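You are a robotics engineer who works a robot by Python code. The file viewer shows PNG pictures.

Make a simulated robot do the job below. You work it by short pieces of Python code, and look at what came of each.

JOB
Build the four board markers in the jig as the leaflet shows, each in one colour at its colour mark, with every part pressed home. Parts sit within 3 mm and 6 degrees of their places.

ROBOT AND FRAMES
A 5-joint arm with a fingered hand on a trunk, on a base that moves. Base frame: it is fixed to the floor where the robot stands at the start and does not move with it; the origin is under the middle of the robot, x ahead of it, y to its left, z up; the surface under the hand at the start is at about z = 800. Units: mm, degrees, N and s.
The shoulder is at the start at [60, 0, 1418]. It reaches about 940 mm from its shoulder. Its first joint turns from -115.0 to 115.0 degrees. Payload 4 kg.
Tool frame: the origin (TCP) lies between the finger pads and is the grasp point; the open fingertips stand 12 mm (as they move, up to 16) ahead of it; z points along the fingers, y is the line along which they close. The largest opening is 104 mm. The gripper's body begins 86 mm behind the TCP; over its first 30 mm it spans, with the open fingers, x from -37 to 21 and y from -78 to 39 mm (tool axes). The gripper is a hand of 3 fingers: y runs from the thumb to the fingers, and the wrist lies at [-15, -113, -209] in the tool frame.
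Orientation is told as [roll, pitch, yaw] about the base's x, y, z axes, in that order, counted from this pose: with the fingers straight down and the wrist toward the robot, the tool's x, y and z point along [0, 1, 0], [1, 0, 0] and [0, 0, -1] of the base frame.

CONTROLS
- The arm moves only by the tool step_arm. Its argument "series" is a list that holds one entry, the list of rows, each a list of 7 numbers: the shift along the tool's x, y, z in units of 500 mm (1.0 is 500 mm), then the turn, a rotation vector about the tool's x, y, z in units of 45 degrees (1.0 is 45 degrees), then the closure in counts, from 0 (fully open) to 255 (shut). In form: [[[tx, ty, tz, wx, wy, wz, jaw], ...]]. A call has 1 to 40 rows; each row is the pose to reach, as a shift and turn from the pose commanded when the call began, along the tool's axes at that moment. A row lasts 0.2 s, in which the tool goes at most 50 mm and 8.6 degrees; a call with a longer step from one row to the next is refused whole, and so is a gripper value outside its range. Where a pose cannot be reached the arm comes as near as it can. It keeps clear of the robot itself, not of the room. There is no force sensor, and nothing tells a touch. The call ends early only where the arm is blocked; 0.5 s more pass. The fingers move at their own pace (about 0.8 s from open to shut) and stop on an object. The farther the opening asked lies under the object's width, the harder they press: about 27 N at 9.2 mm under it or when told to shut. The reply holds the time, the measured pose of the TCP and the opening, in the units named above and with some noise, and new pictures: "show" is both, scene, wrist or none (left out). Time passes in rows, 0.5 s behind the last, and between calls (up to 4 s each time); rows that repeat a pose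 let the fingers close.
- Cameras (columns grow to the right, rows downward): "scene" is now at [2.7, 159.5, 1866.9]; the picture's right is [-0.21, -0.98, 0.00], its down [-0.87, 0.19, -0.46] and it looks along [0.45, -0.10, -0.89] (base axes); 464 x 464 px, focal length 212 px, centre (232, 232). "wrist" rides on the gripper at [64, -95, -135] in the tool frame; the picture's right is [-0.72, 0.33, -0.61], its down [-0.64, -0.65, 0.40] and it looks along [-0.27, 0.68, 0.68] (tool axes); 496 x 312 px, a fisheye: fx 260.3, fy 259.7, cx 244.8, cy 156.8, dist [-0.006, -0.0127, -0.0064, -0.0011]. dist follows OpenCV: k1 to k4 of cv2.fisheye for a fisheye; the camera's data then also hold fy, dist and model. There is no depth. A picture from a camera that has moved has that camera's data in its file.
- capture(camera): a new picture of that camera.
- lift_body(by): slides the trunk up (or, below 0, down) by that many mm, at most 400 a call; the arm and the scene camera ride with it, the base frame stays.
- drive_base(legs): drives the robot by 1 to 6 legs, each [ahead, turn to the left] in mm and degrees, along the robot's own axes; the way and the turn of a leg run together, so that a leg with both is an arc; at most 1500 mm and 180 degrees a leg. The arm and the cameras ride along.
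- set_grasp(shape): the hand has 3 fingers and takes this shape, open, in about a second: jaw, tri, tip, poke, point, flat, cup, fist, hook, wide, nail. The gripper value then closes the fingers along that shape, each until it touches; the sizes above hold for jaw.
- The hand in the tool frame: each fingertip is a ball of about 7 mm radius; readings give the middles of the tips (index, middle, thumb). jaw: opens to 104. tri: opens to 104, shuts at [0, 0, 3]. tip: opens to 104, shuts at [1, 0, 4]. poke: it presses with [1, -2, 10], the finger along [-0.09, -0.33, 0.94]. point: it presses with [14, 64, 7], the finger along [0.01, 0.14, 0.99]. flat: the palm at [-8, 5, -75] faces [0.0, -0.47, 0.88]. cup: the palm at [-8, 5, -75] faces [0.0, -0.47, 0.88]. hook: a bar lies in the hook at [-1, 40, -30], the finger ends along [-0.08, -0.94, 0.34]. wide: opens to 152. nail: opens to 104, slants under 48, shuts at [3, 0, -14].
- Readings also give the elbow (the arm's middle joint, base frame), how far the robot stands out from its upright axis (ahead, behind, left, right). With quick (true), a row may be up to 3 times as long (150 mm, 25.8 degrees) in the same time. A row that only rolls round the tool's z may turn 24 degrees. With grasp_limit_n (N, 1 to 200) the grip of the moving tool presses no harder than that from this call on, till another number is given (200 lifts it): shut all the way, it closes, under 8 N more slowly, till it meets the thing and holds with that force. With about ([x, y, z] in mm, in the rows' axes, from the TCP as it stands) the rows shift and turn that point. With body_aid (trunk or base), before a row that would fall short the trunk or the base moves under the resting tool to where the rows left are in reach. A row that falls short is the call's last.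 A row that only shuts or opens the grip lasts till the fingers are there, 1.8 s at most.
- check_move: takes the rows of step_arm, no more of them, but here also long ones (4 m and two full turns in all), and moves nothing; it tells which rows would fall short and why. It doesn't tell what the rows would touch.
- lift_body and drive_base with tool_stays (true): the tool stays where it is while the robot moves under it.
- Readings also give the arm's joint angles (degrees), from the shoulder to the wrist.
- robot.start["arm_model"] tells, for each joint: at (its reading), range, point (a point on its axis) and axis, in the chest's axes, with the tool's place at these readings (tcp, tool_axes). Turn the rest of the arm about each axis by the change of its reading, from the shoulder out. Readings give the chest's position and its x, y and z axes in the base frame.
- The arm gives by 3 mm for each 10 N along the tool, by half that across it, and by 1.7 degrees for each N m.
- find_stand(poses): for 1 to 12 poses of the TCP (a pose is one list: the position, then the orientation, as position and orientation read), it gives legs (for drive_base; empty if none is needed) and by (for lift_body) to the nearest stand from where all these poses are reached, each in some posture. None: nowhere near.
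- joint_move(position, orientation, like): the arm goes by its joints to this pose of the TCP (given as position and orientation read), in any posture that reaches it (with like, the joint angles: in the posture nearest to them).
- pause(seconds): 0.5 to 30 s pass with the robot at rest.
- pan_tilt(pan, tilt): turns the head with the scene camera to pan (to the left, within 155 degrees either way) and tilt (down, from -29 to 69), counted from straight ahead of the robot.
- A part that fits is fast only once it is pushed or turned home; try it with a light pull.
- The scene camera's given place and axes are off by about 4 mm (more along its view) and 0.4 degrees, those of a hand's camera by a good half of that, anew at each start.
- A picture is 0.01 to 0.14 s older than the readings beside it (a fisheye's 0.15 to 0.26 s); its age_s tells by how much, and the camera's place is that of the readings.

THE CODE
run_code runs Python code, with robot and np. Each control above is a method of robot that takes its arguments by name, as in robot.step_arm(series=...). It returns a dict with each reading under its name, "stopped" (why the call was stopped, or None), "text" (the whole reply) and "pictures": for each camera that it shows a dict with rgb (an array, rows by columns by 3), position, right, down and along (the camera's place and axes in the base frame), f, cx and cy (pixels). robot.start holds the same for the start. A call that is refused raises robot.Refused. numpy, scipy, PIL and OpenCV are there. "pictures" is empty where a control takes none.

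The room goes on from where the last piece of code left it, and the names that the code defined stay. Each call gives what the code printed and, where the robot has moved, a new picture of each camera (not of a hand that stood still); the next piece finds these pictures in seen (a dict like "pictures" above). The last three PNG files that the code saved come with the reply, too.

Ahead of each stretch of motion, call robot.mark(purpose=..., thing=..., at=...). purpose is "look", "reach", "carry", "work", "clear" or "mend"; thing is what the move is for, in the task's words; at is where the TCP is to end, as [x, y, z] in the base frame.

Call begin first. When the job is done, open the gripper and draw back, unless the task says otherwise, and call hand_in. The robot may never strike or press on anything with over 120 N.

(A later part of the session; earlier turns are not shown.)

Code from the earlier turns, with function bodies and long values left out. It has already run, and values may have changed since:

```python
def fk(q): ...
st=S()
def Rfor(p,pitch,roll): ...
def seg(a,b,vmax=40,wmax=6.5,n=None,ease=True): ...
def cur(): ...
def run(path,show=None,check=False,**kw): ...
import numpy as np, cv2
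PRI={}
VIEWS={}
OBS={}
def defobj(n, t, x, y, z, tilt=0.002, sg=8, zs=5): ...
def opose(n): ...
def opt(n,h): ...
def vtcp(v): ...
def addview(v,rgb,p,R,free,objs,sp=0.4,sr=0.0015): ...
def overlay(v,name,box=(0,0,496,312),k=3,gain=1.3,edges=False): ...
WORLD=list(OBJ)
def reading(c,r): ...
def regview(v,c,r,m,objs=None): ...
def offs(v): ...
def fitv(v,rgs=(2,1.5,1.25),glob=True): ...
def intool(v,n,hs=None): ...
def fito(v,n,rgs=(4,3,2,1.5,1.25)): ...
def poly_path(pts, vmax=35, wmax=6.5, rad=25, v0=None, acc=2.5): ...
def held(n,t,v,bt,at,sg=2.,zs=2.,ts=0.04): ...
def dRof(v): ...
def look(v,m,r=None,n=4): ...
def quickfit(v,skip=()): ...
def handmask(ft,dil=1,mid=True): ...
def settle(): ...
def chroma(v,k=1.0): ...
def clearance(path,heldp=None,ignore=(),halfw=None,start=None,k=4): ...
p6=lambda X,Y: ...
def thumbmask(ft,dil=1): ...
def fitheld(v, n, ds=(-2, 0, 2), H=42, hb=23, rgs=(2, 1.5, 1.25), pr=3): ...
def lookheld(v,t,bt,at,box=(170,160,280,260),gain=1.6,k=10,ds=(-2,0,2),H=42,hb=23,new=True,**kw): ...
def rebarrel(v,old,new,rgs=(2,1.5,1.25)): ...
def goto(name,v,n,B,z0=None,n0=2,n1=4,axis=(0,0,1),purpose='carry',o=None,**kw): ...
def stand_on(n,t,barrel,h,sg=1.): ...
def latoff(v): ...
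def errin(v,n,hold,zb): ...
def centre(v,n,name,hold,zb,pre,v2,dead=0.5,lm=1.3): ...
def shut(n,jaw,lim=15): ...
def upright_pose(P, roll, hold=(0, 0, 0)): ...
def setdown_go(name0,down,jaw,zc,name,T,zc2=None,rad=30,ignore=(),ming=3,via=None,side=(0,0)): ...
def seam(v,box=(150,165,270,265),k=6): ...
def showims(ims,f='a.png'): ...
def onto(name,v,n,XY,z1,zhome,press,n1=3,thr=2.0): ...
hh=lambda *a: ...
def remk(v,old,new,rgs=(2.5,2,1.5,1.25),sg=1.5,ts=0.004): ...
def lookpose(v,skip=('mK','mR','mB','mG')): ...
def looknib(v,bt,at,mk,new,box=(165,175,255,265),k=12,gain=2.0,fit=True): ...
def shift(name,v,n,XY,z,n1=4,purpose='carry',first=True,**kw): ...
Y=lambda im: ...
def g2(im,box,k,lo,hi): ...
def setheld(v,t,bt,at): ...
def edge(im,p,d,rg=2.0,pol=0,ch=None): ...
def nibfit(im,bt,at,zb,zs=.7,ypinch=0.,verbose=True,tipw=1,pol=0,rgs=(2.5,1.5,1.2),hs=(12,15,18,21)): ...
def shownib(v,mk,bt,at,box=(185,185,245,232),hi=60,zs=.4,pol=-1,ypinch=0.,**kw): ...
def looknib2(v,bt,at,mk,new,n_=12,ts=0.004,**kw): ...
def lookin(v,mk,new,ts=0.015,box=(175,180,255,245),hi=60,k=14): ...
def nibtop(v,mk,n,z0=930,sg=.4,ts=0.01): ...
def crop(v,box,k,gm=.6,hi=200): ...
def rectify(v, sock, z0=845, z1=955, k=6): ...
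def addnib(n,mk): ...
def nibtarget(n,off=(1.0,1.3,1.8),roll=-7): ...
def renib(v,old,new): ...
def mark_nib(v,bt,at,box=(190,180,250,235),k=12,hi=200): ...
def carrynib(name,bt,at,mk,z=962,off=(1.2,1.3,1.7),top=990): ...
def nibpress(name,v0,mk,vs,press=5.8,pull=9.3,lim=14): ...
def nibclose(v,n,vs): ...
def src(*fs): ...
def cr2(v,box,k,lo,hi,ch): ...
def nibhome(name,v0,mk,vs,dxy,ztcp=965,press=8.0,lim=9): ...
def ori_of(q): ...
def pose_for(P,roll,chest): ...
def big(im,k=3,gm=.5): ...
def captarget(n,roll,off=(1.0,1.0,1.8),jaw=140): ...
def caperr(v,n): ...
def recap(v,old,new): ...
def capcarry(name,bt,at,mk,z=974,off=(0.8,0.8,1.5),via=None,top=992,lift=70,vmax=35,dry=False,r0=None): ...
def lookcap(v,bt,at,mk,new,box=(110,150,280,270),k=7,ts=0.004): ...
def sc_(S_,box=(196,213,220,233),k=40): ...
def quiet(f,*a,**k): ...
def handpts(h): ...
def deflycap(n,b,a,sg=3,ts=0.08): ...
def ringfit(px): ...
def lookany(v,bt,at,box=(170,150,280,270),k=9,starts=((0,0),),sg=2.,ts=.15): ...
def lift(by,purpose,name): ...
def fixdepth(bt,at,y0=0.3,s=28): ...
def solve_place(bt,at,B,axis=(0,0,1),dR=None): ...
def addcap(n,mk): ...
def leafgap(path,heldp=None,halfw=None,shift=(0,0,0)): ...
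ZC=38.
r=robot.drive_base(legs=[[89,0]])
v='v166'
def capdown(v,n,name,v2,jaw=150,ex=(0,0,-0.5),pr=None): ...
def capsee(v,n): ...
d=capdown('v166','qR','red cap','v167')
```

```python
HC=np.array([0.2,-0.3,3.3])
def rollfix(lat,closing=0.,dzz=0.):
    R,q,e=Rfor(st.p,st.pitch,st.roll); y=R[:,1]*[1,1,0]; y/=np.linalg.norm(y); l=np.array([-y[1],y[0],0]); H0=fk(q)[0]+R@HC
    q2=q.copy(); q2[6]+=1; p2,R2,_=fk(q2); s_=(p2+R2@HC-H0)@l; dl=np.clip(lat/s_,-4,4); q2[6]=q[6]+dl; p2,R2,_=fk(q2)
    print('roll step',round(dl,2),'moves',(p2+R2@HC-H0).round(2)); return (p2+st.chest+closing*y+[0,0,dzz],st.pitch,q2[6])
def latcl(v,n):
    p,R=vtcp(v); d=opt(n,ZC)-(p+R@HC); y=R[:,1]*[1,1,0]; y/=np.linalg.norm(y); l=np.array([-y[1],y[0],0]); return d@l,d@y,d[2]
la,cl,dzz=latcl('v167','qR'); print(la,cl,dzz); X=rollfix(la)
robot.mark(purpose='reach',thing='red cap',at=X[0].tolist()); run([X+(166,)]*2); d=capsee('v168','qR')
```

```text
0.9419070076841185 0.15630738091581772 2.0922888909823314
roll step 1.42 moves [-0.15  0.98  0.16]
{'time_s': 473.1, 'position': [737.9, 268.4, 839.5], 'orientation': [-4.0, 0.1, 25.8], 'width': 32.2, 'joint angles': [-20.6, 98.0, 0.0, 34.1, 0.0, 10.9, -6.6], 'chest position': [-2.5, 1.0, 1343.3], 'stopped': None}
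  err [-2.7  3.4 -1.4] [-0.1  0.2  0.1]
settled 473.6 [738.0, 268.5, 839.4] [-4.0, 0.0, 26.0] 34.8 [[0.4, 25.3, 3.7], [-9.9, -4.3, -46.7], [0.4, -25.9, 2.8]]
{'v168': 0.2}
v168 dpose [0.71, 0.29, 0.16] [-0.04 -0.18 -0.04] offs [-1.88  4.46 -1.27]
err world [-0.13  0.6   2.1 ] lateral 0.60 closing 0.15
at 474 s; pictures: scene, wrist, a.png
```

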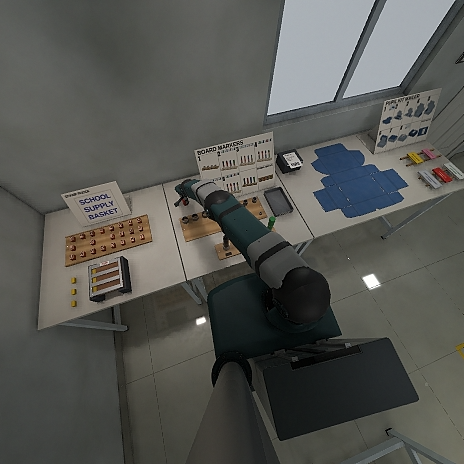

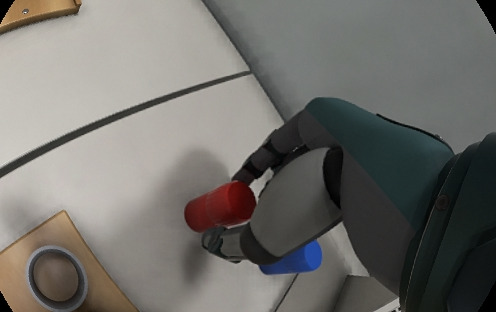

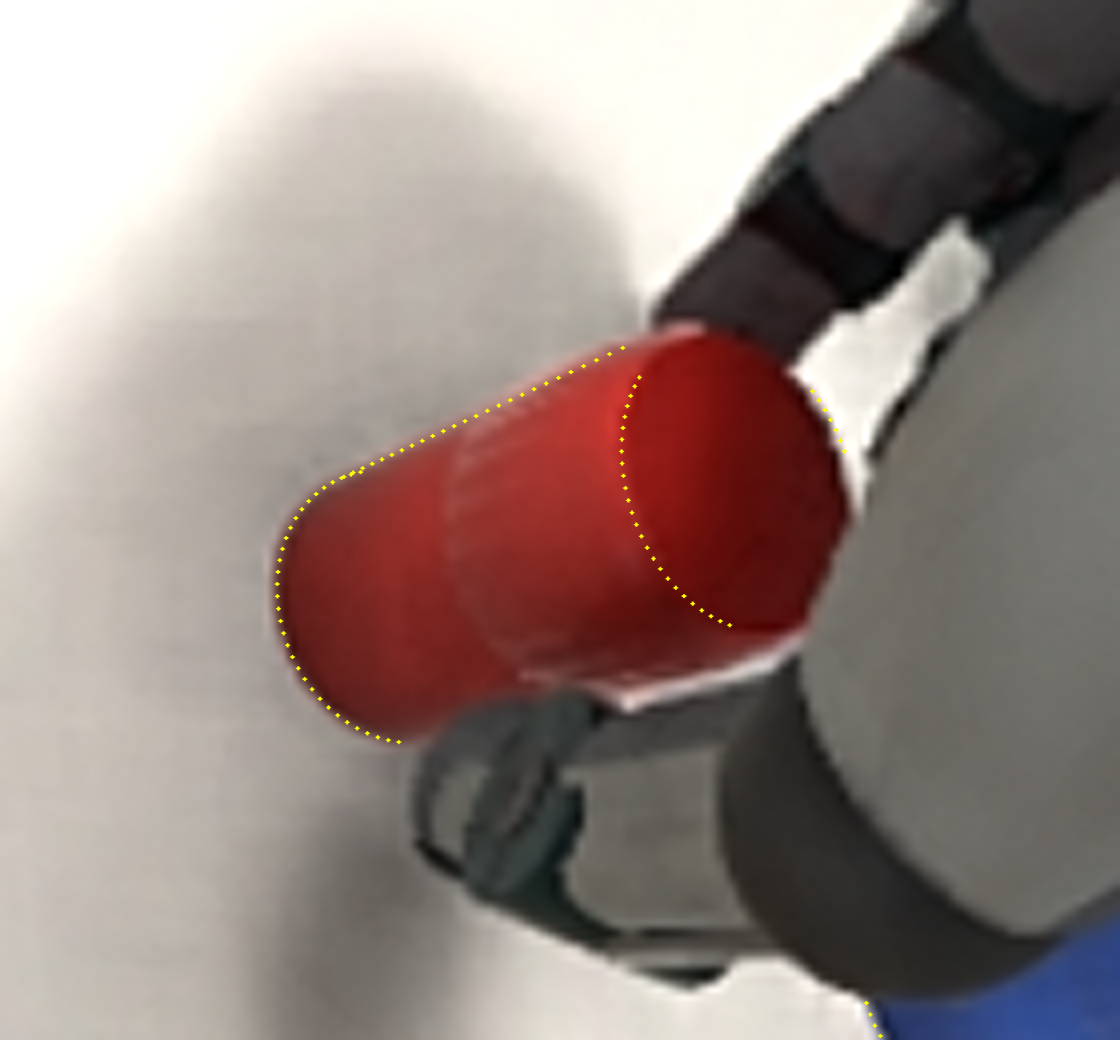

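```python
def capfit(v,bt,at,box=(160,160,280,260),k=9,sg=1.,zs=.5,ts=.03,show=True,skip=True):
    n='H'+v; look(v,handmask(st.last['fingertips']),n=6)
    for i in range(3): PRI[f'{v}.t{i}']=(0,0.8)
    held(n,'cap2',v,bt,at,sg=sg,zs=zs,ts=ts); quickfit(v,[n]+[m for m in WORLD if m[0] in 'mj'])
    held(n,'cap2',v,bt,at,sg=sg,zs=zs,ts=ts); free=fitheld(v,n,(-1,0,1),50,0,pr=1)
    p,R=vtcp(v); b,a,_,_=opose(n); bt,at=R.T@(b-p),R.T@a; s_=(HC-bt)@at; e=bt+s_*at-HC; l=np.cross(at,[0,1,0]); l/=np.linalg.norm(l)
    print('HELD at height %.1f lateral %.2f closing %.2f'%(s_,e@l,e[1]),'bt',bt.round(2),'at',at.round(3),'world',b.round(1),np.degrees(a[:2]).round(1))
    if show: overlay(v,'a.png',box,k,1.5)
    VIEWS[v]['free']=free; return bt,at
def capclose(v,n,name,v1,v2,lat=0.,jaw=198,lim=7,wait=1.0):
    bt,at=intool(v,n); X=rollfix(lat) if lat else cur()[:3]; robot.mark(purpose='reach',thing=name,at=X[0].tolist())
    run([X+(178,),X+(jaw,),X+(jaw,)],grasp_limit_n=lim); WORLD.remove(n); settle(); b1,a1=capfit(v1,bt,at,show=False)
    st.last=robot.pause(seconds=wait); print(st.last['fingertips'],st.last['width']); b2,a2=capfit(v2,bt,at)
    showims([crop(u,(175,170,270,250),7) for u in (v,v1,v2)],'b.png'); return b2,a2
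bt,at=capclose('v168','qR','red cap','v169','v170',lat=0.5)
```

```text
qR in tool: axis at z=0 [ 0.57 -0.15] base [ 3.3  -0.18 39.07] tilt [-3.99  0.05]
roll step 0.76 moves [-0.07  0.52  0.09]
{'time_s': 475.0, 'position': [736.5, 270.0, 840.2], 'orientation': [-3.5, -0.2, 25.5], 'width': 24.1, 'joint angles': [-20.6, 97.6, 0.0, 35.0, 0.0, 10.1, -5.9], 'chest position': [-2.5, 1.0, 1343.3], 'stopped': None}
  err [-4.   4.5 -0.8] [ 0.  -0.1  0.4]
settled 475.5 [736.5, 270.1, 840.2] [-3.5, -0.2, 25.5] 26.1 [[1.2, 17.9, 3.2], [-8.8, -3.3, -54.5], [0.1, -20.9, 1.9]]
{'v169': 0.17}
v169 dpose [0.77, 0.71, 0.27] [-0.07 -0.07 -0.01] offs [-2.39  5.15 -0.67]
74.8 [736.5 271.  800.7] [0.4 0.6]
Hv169 [736.5 271.  800.7] [0.3 0.6] 0.26 0.11
HELD at height 36.3 lateral 1.25 closing -0.64 bt [ 3.44 -1.44 39.48] at [-0.055  0.014 -0.998] world [736.5 271.  800.7] [0.3 0.6]
[[-0.7, 19.1, 3.3], [-9.6, -3.6, -55.0], [0.0, -20.7, 2.8]] 25.2
{'v170': 0.17}
v170 dpose [0.75, 0.71, 0.18] [-0.09 -0.12 -0.03] offs [-2.35  5.14 -0.76]
78.7 [736.6 271.6 800.5] [-0.2  0.1]
Hv170 [736.6 271.6 800.5] [-0.2  0.2] 0.26 0.11
HELD at height 36.4 lateral 1.65 closing -0.84 bt [ 3.97 -1.21 39.55] at [-0.059  0.002 -0.998] world [736.6 271.6 800.5] [-0.2  0.2]
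at 476 s; pictures: scene, wrist, a.png, b.png
```

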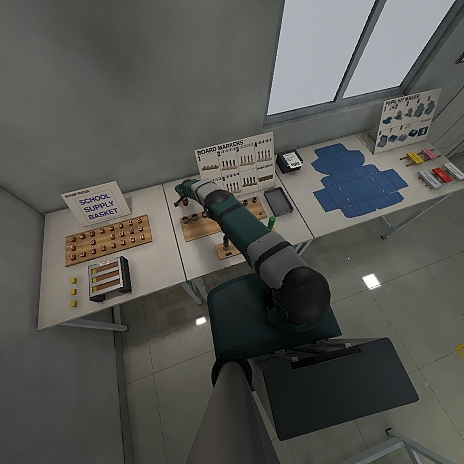

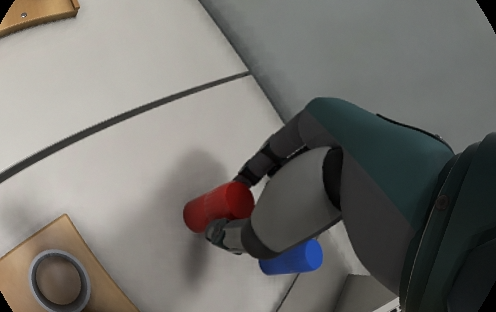

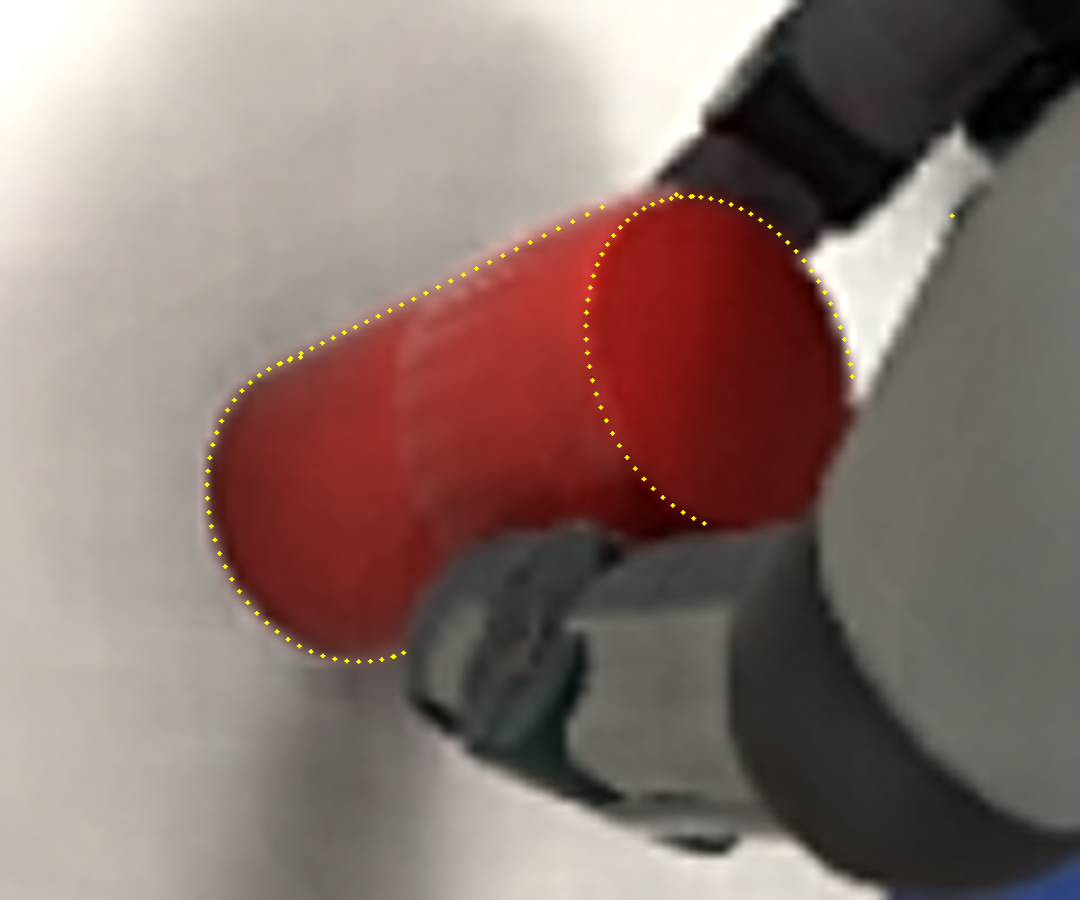

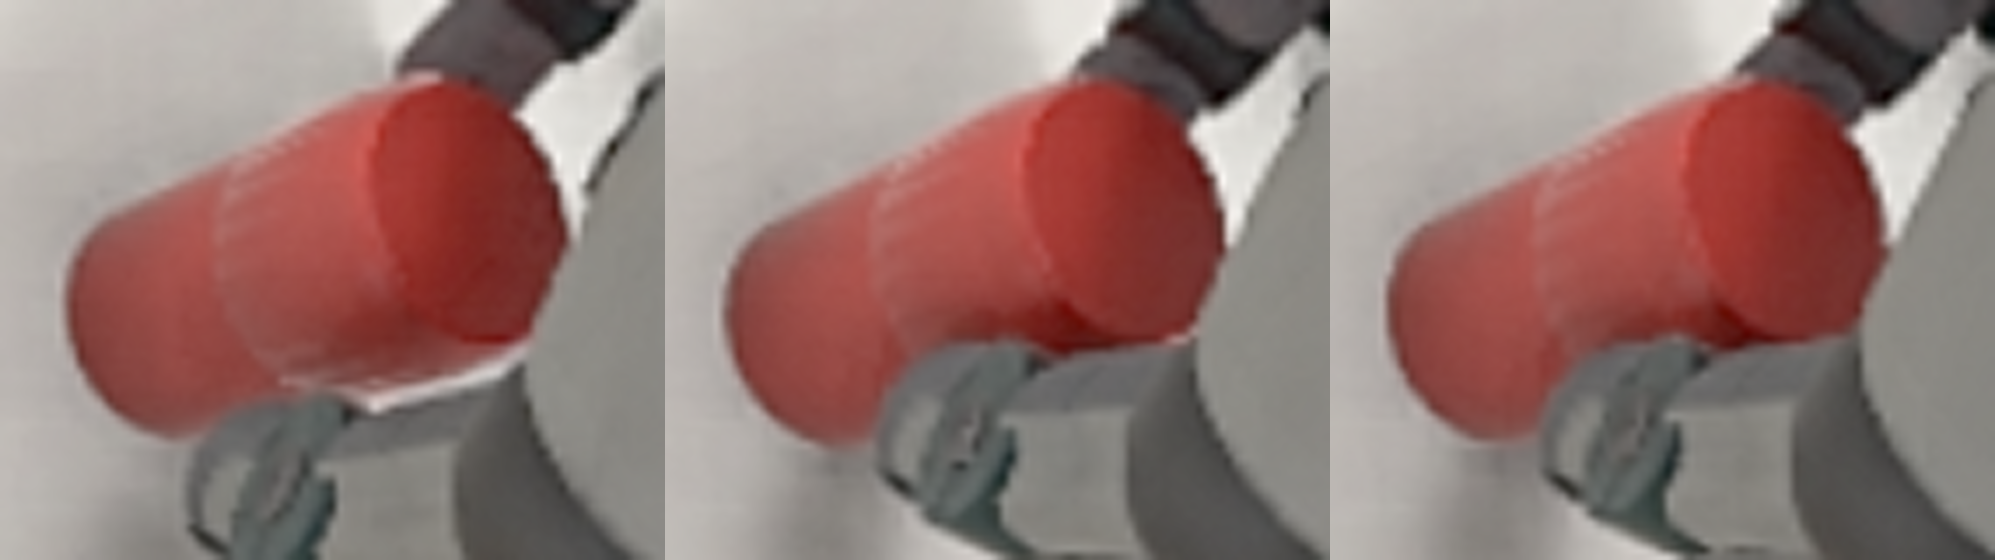

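```python
b3,a3=capfit('v171',bt,at); showims([crop(u,(175,170,270,250),7) for u in ('v169','v170','v171')],'b.png')
for u in ('v169','v170','v171'): print(u,VIEWS[u]['raw'][1]['time_s'])
```

```text
{'v171': 0.17}
v171 dpose [0.75, 0.72, 0.17] [-0.09 -0.12 -0.03] offs [-2.35  5.15 -0.76]
80.6 [736.7 271.6 800.3] [-0.1  0.1]
Hv171 [736.7 271.6 800.3] [-0.1  0.1] 0.26 0.11
HELD at height 36.7 lateral 1.52 closing -0.66 bt [ 3.94 -1.12 39.79] at [-0.061  0.004 -0.998] world [736.7 271.6 800.3] [-0.1  0.1]
v169 475.5
v170 476.5
v171 476.5
at 476 s; pictures: a.png, b.png
```

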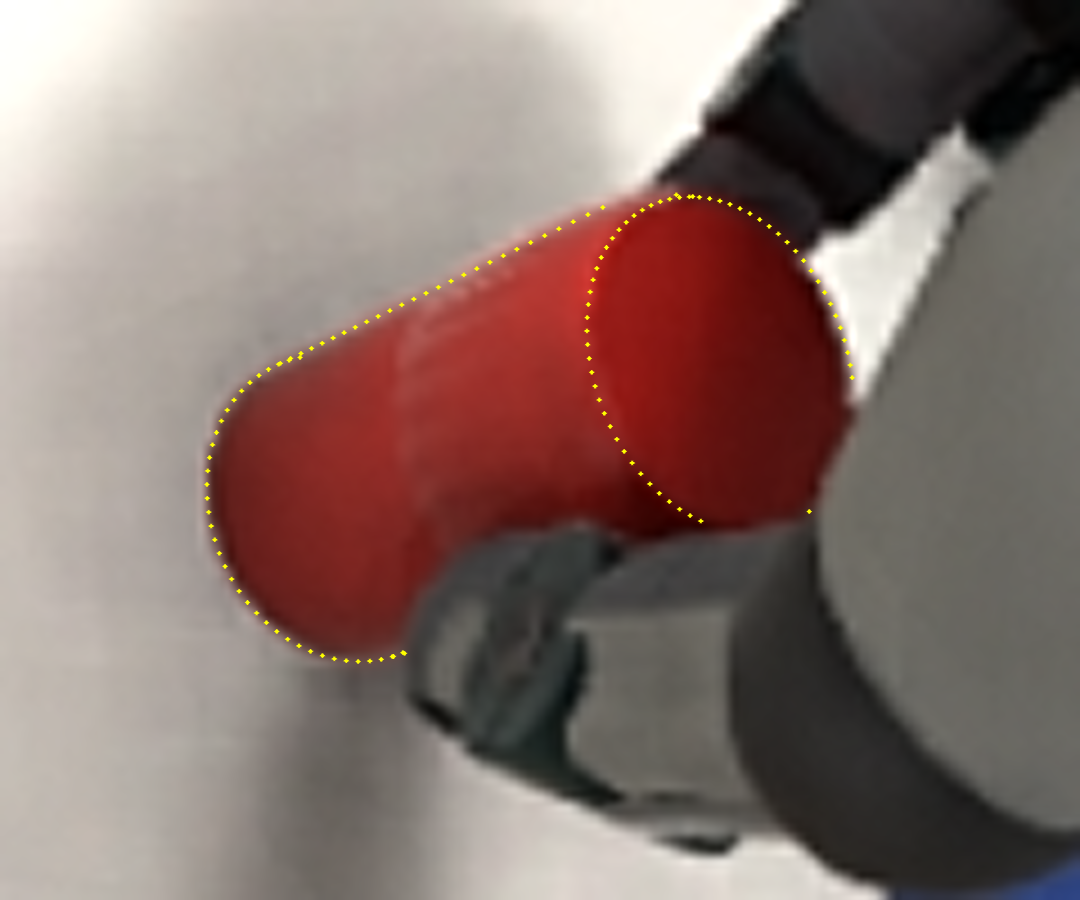

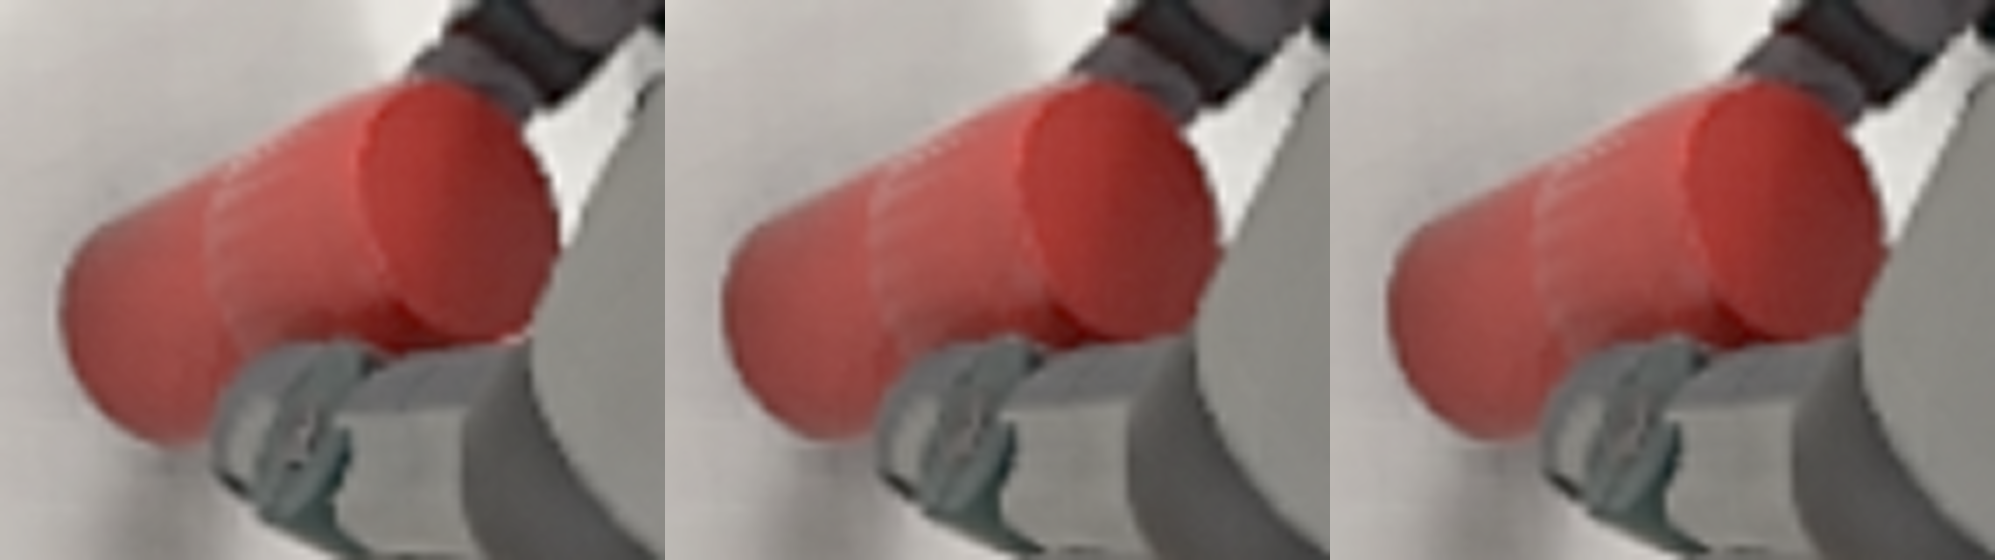

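```python
st.last=robot.pause(seconds=1.2); print(st.last['fingertips'],st.last['width']); b3,a3=capfit('v172',b3,a3); showims([crop(u,(175,170,270,250),7) for u in ('v169','v170','v172')],'b.png')
```

```text
[[0.2, 18.5, 3.4], [-8.7, -4.4, -51.0], [0.0, -20.7, 2.8]] 23.8
{'v172': 0.18}
v172 dpose [0.67, 0.74, 0.36] [-0.1  -0.13 -0.02] offs [-2.43  5.17 -0.57]
79.5 [736.3 271.5 800.3] [0.6 0.2]
Hv172 [736.3 271.5 800.3] [0.6 0.2] 0.26 0.11
HELD at height 36.9 lateral 1.42 closing -0.58 bt [ 3.97 -1.46 39.98] at [-0.064  0.016 -0.998] world [736.3 271.5 800.3] [0.6 0.2]
at 478 s; pictures: scene, wrist, a.png, b.png
```

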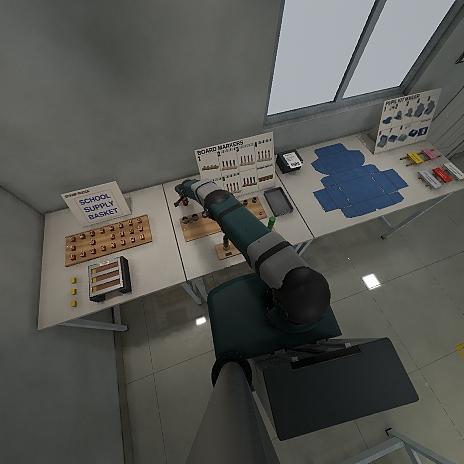

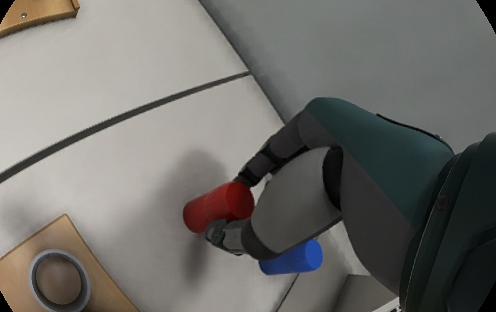

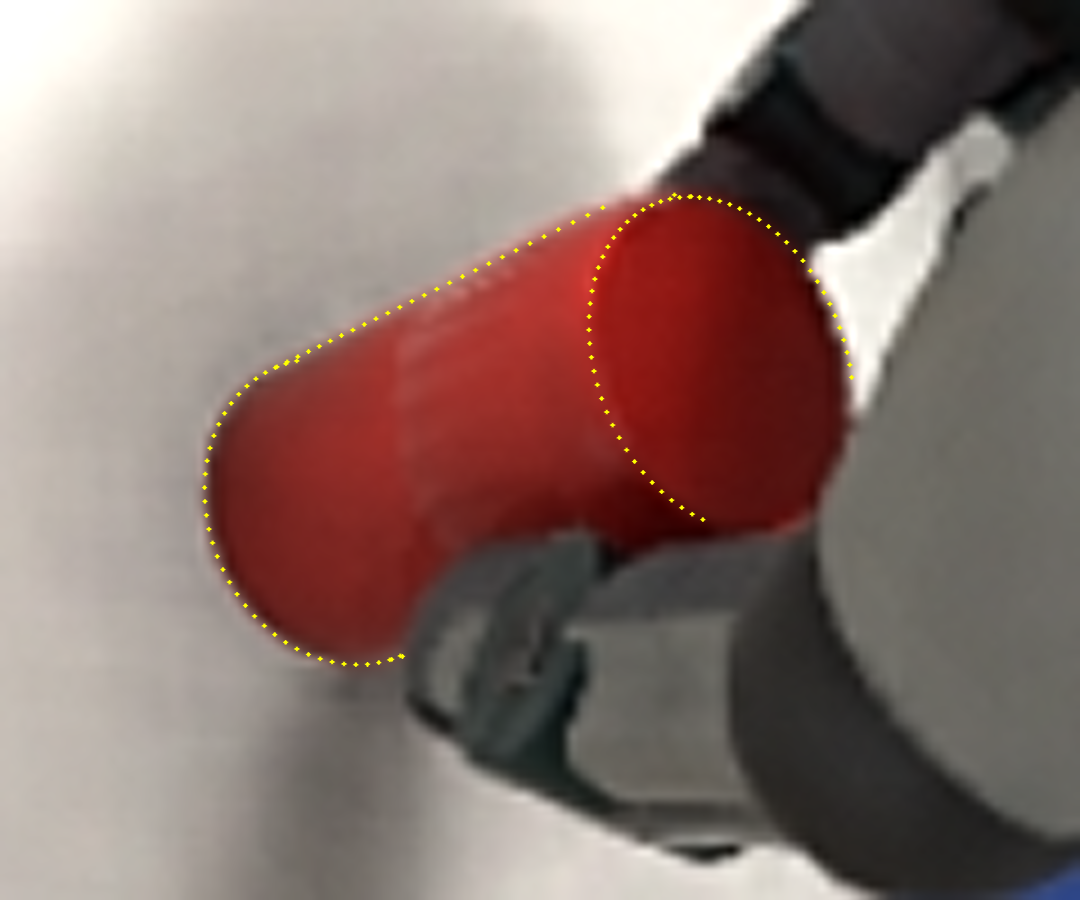

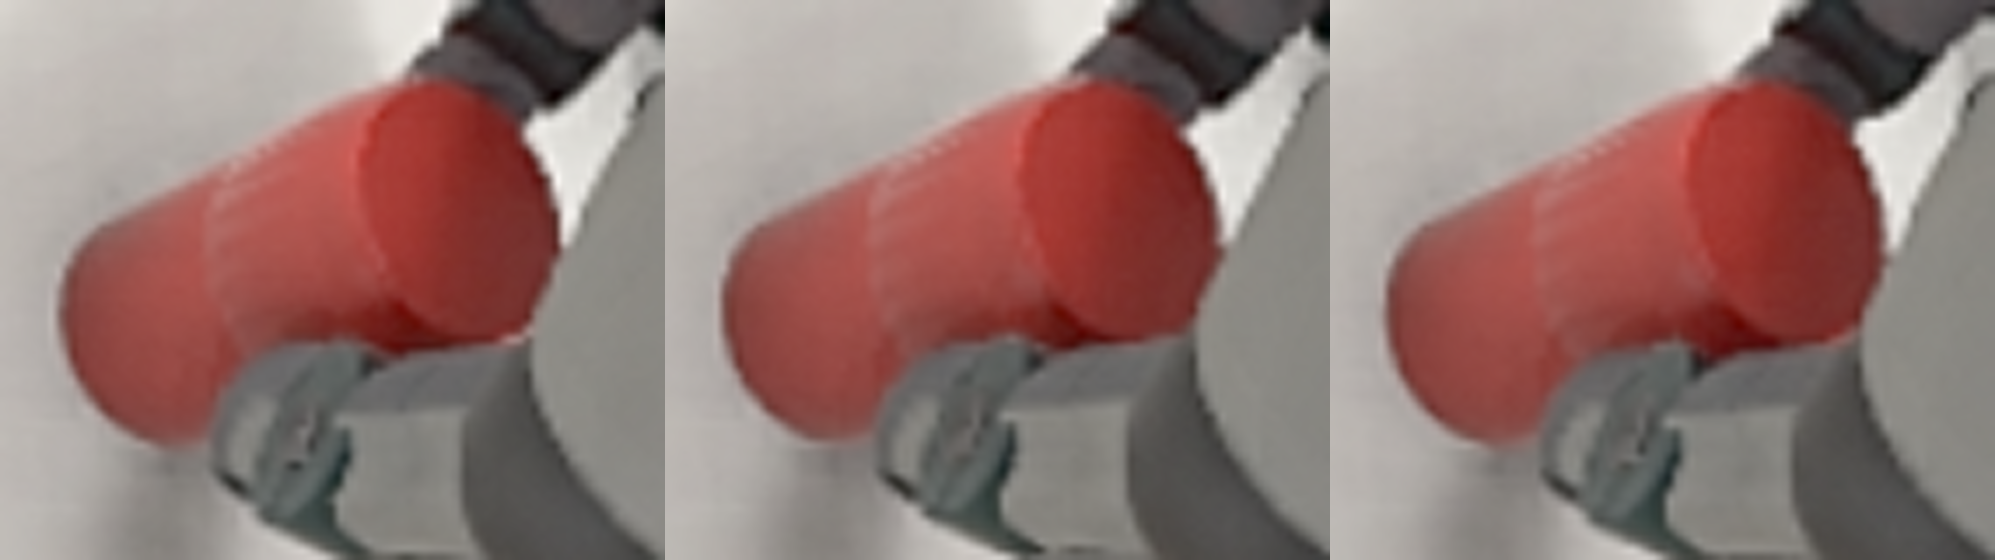

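```python
bt,at=b3,a3
def capcarry(name,bt,at,mk,z=975,off=(-1.3,3.0,0.5),top=988,lift=60,vmax=36,dry=False,via=None,first=None):
    M_=opt(mk,136.4); p,pi,ro=solve_place(bt,at,np.r_[M_[:2],z]); tgt=p-np.array(off); j=st.jaw; p0=st.p.copy(); zt_=tgt[2]+top-z
    u=(p0-tgt)[:2]; u/=np.linalg.norm(u)
    pts=[cur(),(p0+(first if first is not None else [0,0,lift]),st.pitch,st.roll,j)]+([(np.array(via,float),st.pitch,st.roll,j)] if via is not None else [])+[(np.r_[tgt[:2]+u*90,zt_+3],pi,ro,j),(np.r_[tgt[:2],zt_],pi,ro,j),(tgt,pi,ro,j)]
    path=poly_path(pts,vmax=vmax,rad=[lift*.6]+([60] if via is not None else [])+[45,top-z],acc=4); g=clearance(path[1:],(bt,at,52,14),halfw=13,start=path[0]); gl=leafgap(path,(bt,at),13)
    Q=np.array([Rfor(*x[:3])[1] for x in path]); print(len(path),tgt.round(1),round(pi,1),round(ro,1),'q4 range',Q[:,3].min().round(1),Q[:,3].max().round(1))
    if dry: return path
    if g<5 or gl<8 or Q[:,3].max()>146.7: raise Exception('too near')
    robot.mark(purpose='carry',thing=name,at=tgt.tolist()); return run(path)
path=capcarry('red cap',bt,at,'mR9',dry=True); run(path,check=True);
```

```text
gaps [('jnR2', 8.6, 'part', [429.0, 20.0, 1015.0]), ('mR9', 25.5, 'part', [429.0, 20.0, 1015.0]), ('qK', 46.3, 'hand6', [741.0, 266.0, 852.0]), ('qB', 50.8, 'part', [733.0, 260.0, 892.0])]
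leaflet gap (79.8, [3.653604706856397, -1.3835403101065524, 34.990087524911374, 15.0], [704.0, 236.0, 921.0])
18 [ 429.4   20.  1014.7] 141.9 -6.0 q4 range 38.1 145.3
every row is in reach
fingertips at the last pose, as now bent (base frame): [[445.0, 25.0, 1010.0], [423.0, 17.0, 1065.0], [406.0, 20.0, 1010.0]]
at 478 s; pictures: scene, wrist
```

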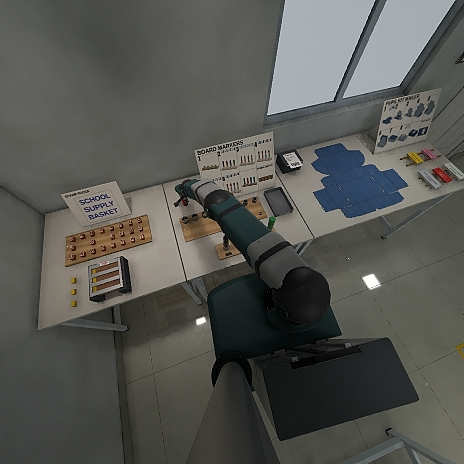

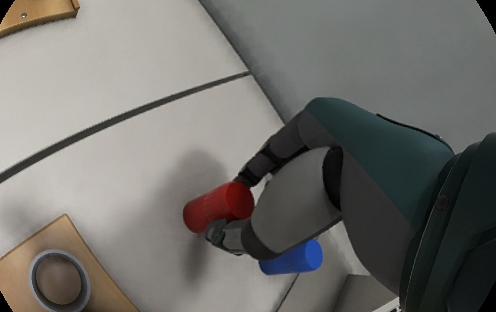

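```python
capcarry('red cap',bt,at,'mR9',off=(-2.4,3.2,0.2)); settle()
def caplook(v,bt,at,mk,new):
    b,a=capfit(v,bt,at,show=False); remk(v,mk,new,ts=0.004); V=VIEWS[v]; fr=V['free']; V['free']=V['free2']; overlay(v,'a.png',(110,160,280,280),7,1.5); V['free']=fr
    print('err',(opose('H'+v)[0]-opt(new,136.4)).round(2),'offs',offs(v).round(2)); return b,a
b3,a3=caplook('v173',bt,at,'mR9','mR10')
```

```text
gaps [('jnR2', 8.9, 'part', [431.0, 20.0, 1015.0]), ('mR9', 25.8, 'part', [431.0, 20.0, 1015.0]), ('qK', 46.3, 'hand6', [741.0, 266.0, 852.0]), ('qB', 50.8, 'part', [733.0, 260.0, 892.0])]
leaflet gap (79.7, [3.653604706856397, -1.3835403101065524, 34.990087524911374, 15.0], [704.0, 236.0, 921.0])
18 [ 430.5   19.8 1015. ] 141.9 -6.0 q4 range 38.1 145.2
{'time_s': 481.8, 'position': [428.2, 21.4, 1013.5], 'orientation': [-3.5, -1.1, 6.2], 'width': 21.3, 'joint angles': [-1.6, 40.3, 0.0, 144.8, 0.0, -43.3, -5.6], 'chest position': [-2.5, 1.0, 1343.3], 'stopped': None}
  err [-2.3  1.6 -1.5] [ 0.2 -0.2  0.2]
settled 482.3 [428.3, 21.3, 1013.5] [-3.5, -1.1, 6.2] 24.8 [[0.2, 18.5, 3.4], [-9.3, -4.0, -54.3], [-0.1, -20.6, 2.5]]
{'v173': 0.24}
v173 dpose [-0.62, 0.17, 0.15] [ 0.02 -0.   -0.09] offs [-3.27  2.82 -1.02]
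82.6 [425.9  24.7 973.9] [0.2 0.9]
Hv173 [425.9  24.7 973.9] [0.1 1. ] 0.23 0.14
HELD at height 36.7 lateral 2.78 closing -0.74 bt [ 4.53 -1.87 39.8 ] at [-0.042  0.023 -0.999] world [425.9  24.7 973.9] [0.1 1. ]
mR10 [426.9  23.9 812.6] [-0.  -0.2] 0.42 0.33
mR10 top [426.81  23.48 948.99]
err [-0.94  1.21 24.93] offs [-3.27  2.82 -1.02]
at 482 s; pictures: scene, wrist, a.png
```

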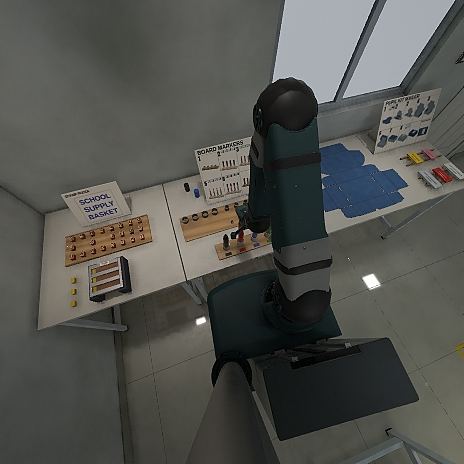

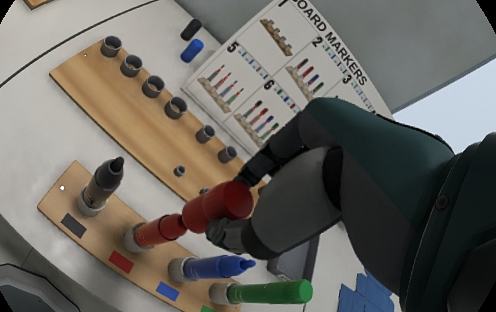

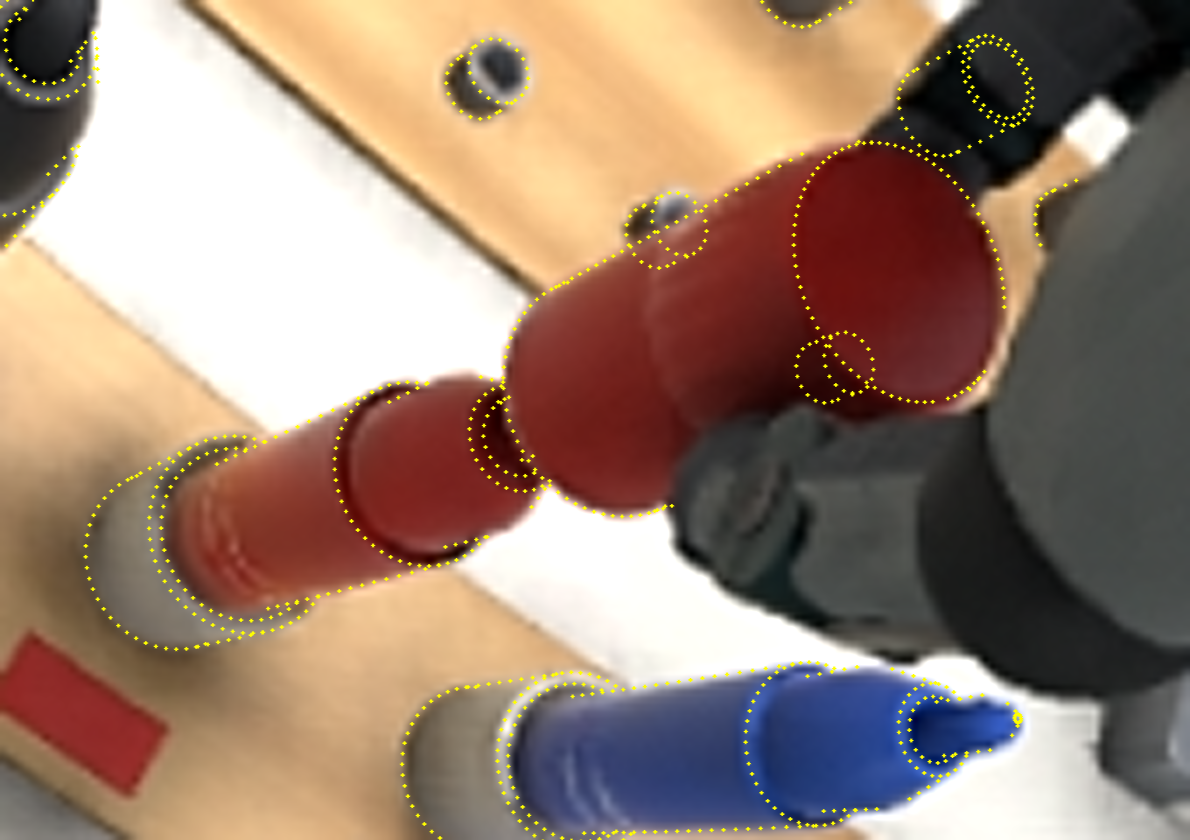

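```python
def capon(name,v,mk,v2,press=5.5,lim=11,jaw=None,XY=None):
    B0=opose('H'+v)[0]; M_=opt(mk,136.4) if XY is None else np.r_[XY,0]; d=np.r_[(M_-B0)[:2],921.2-B0[2]]; j=st.jaw; print('corr',d.round(2))
    A=(st.p+[d[0],d[1],-14],st.pitch,st.roll,j); B=(st.p+d+[0,0,3],st.pitch,st.roll,j); C_=(st.p+d-[0,0,press],st.pitch,st.roll,jaw or j); e0=st.last['position'][2]-st.p[2]
    robot.mark(purpose='carry',thing=name,at=B[0].tolist()); r=run(poly_path([cur(),A,B],vmax=11,rad=8,acc=2)); e1=r['position'][2]-st.p[2]
    if e1-e0>3.2: print('resistance'); return False
    robot.mark(purpose='work',thing=name,at=C_[0].tolist()); r=run(seg(B,C_,n=3),grasp_limit_n=lim); print('give',r['position'][2]-st.p[2]-e1,r['fingertips']); return True
bt,at=b3,a3
ok=capon('red cap','v173','mR10','v174',XY=(427.0,24.0),press=6.5)
b3,a3=capfit('v174',bt+3*at,at,zs=2.,sg=1.5); print(offs('v174'),vtcp('v174')[0]); showims([rectify(u,'mR9',k=7) for u in ('v173','v174')],'b.png')
```

```text
corr [  1.13  -0.69 -52.72]
{'time_s': 484.2, 'position': [429.6, 21.9, 965.0], 'orientation': [-3.5, -1.1, 6.2], 'width': 22.7, 'joint angles': [-1.6, 50.8, 0.0, 140.2, 0.0, -49.1, -5.7], 'chest position': [-2.5, 0.9, 1343.3], 'stopped': None}
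  err [-2.   2.8 -0.2] [ 0.2 -0.2  0.3]
{'time_s': 485.1, 'position': [430.1, 22.0, 955.8], 'orientation': [-3.5, -1.0, 6.0], 'width': 22.3, 'joint angles': [-1.5, 52.9, 0.0, 139.2, 0.0, -50.3, -5.7], 'chest position': [-2.4, 1.0, 1343.3], 'stopped': None}
  err [-1.5  2.9  0.1] [ 0.2 -0.1  0.1]
give 0.2999999999999545 [[-0.3, 17.5, 3.8], [-8.9, -4.1, -48.6], [-0.1, -20.6, 2.5]]
{'v174': 0.25}
v174 dpose [-0.91, -0.45, 1.25] [-0.04  0.02  0.03] offs [-2.58  2.88  1.62]
44.9 [427.8  26.1 922.7] [-0.9  1. ]
Hv174 [427.8  26.1 922.9] [-0.3  1.6] 0.39 0.19
HELD at height 31.0 lateral 5.09 closing -0.68 bt [ 6.26 -1.44 34.13] at [-0.032  0.015 -0.999] world [427.8  26.1 922.9] [-0.3  1.6]
[-2.58499906  2.8848362   1.61766197] [429.0479412   22.03423647 957.36704684]
at 485 s; pictures: scene, wrist, a.png, b.png
```

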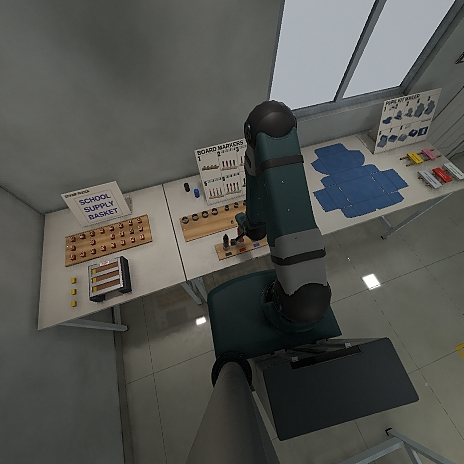

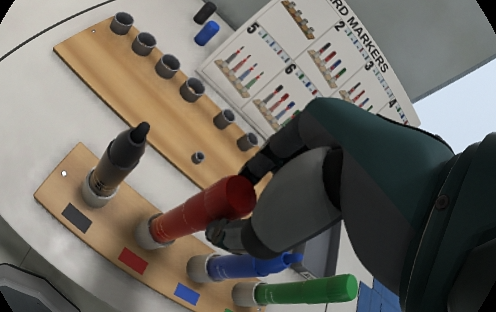

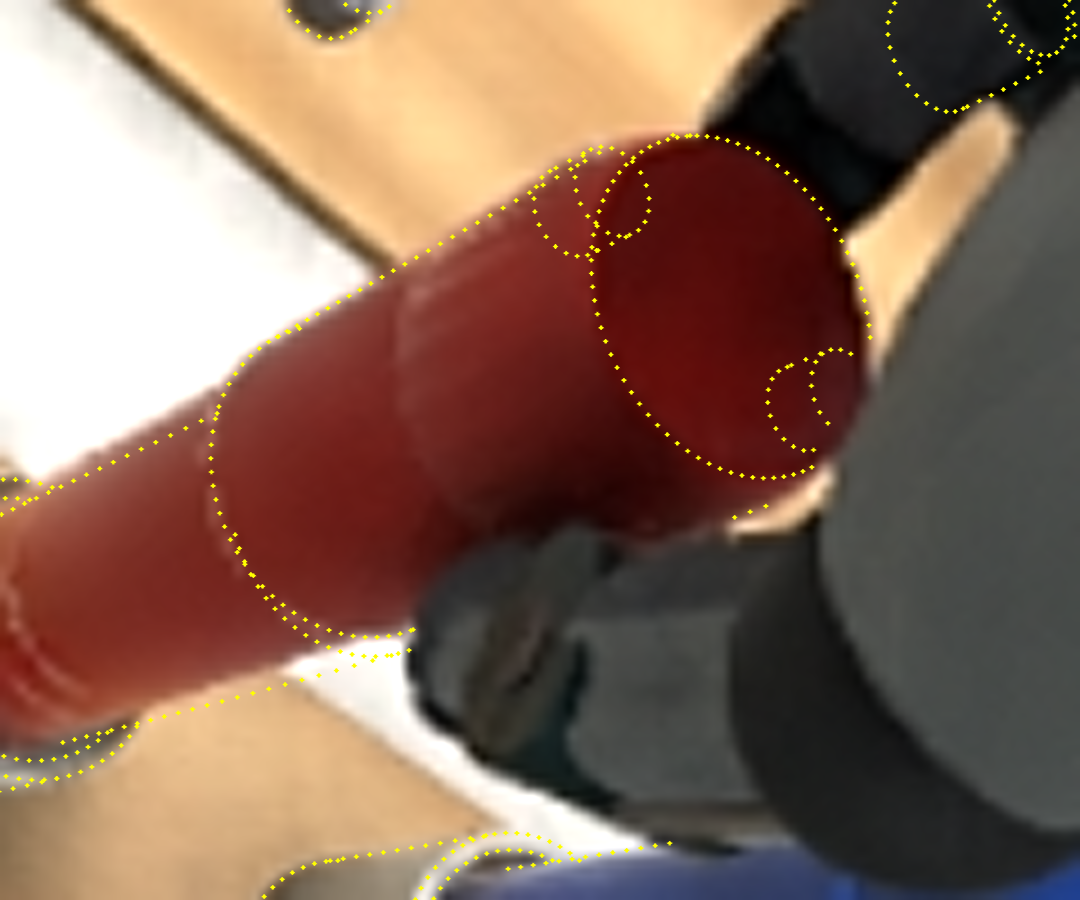

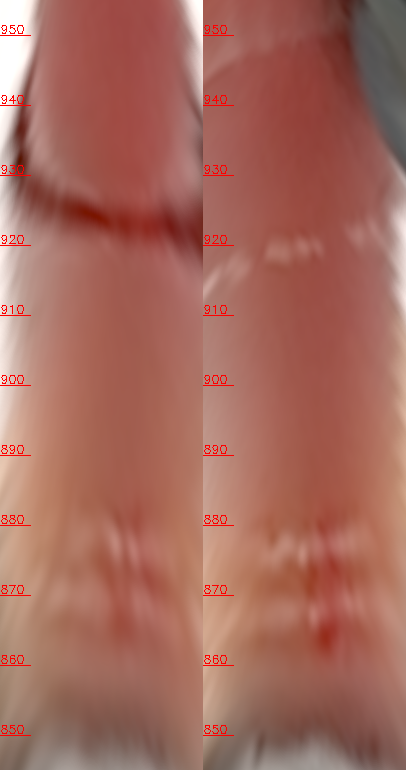

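```python
def recentre(name,v,XY,v2,mk,new,capn,jaw=165,ex=(0,0,0)):
    p,R=vtcp(v); d=np.r_[XY,921.2+ZC]-(p+R@HC)+ex; tgt=st.p+d; print('shift',d.round(2)); robot.mark(purpose='reach',thing=name,at=tgt.tolist())
    run([(st.p,st.pitch,st.roll,(st.jaw+jaw)/2),(st.p+[0,0,1],st.pitch,st.roll,jaw),(tgt,st.pitch,st.roll,jaw),(tgt,st.pitch,st.roll,jaw)]); settle(); return seecap(v2,mk,new,capn)
def seecap(v,mk,new,capn):
    look(v,handmask(st.last['fingertips']),n=8)
    for i in range(3): PRI[f'{v}.t{i}']=(0,0.8)
    M_=opt(mk,136.4); defobj(capn,'cap2',M_[0],M_[1],921.2,tilt=0.004,sg=1.,zs=.6); V=VIEWS[v]; V['objs'].append(capn)
    quickfit(v,[capn]+[m for m in WORLD if m[0] in 'mj']); V['free2']=thumbmask(st.last['fingertips']); remk(v,mk,new,ts=0.003)
    fr=V['free']; V['free']=V['free2']; chroma(v,1.); fito(v,capn,(2.5,2,1.5,1.25)); chroma(v,.5); overlay(v,'a.png',(130,160,280,270),8,1.5); V['free']=fr
    r=latcl(v,capn); print('lateral, closing, z',np.round(r,2),'offs',offs(v).round(2)); return r
la,cl,dzz=recentre('red cap','v174',(427.0,24.1),'v175','mR10','mR11','cR1',ex=(0,0,1.))
```

```text
shift [-1.81  2.09  6.14]
{'time_s': 486.8, 'position': [426.1, 23.1, 962.1], 'orientation': [-3.6, -1.0, 6.1], 'width': 32.8, 'joint angles': [-1.8, 51.8, 0.0, 140.2, 0.0, -50.1, -5.5], 'chest position': [-2.5, 1.1, 1343.3], 'stopped': None}
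  err [-3.7  1.9  0.2] [ 0.1 -0.1 -0.2]
settled 487.3 [426.1, 23.0, 962.1] [-3.6, -1.0, 6.1] 32.8 [[0.3, 24.8, 3.4], [-9.7, -4.3, -47.4], [-0.6, -26.3, 3.1]]
{'v175': 0.22}
v175 dpose [0.15, 0.1, -0.18] [ 0.01 -0.02  0.01] offs [-3.31  3.03 -0.34]
mR11 [427.8  23.4 812.6] [-0.  -0.1] 0.71 0.43
mR11 top [427.8   23.29 948.99]
cR1 [428.2  23.3 921.8] [0. 0.] 0.36 0.17
lateral, closing, z [-1.13  1.81  1.56] offs [-3.31  3.03 -0.34]
at 487 s; pictures: scene, wrist, a.png
```

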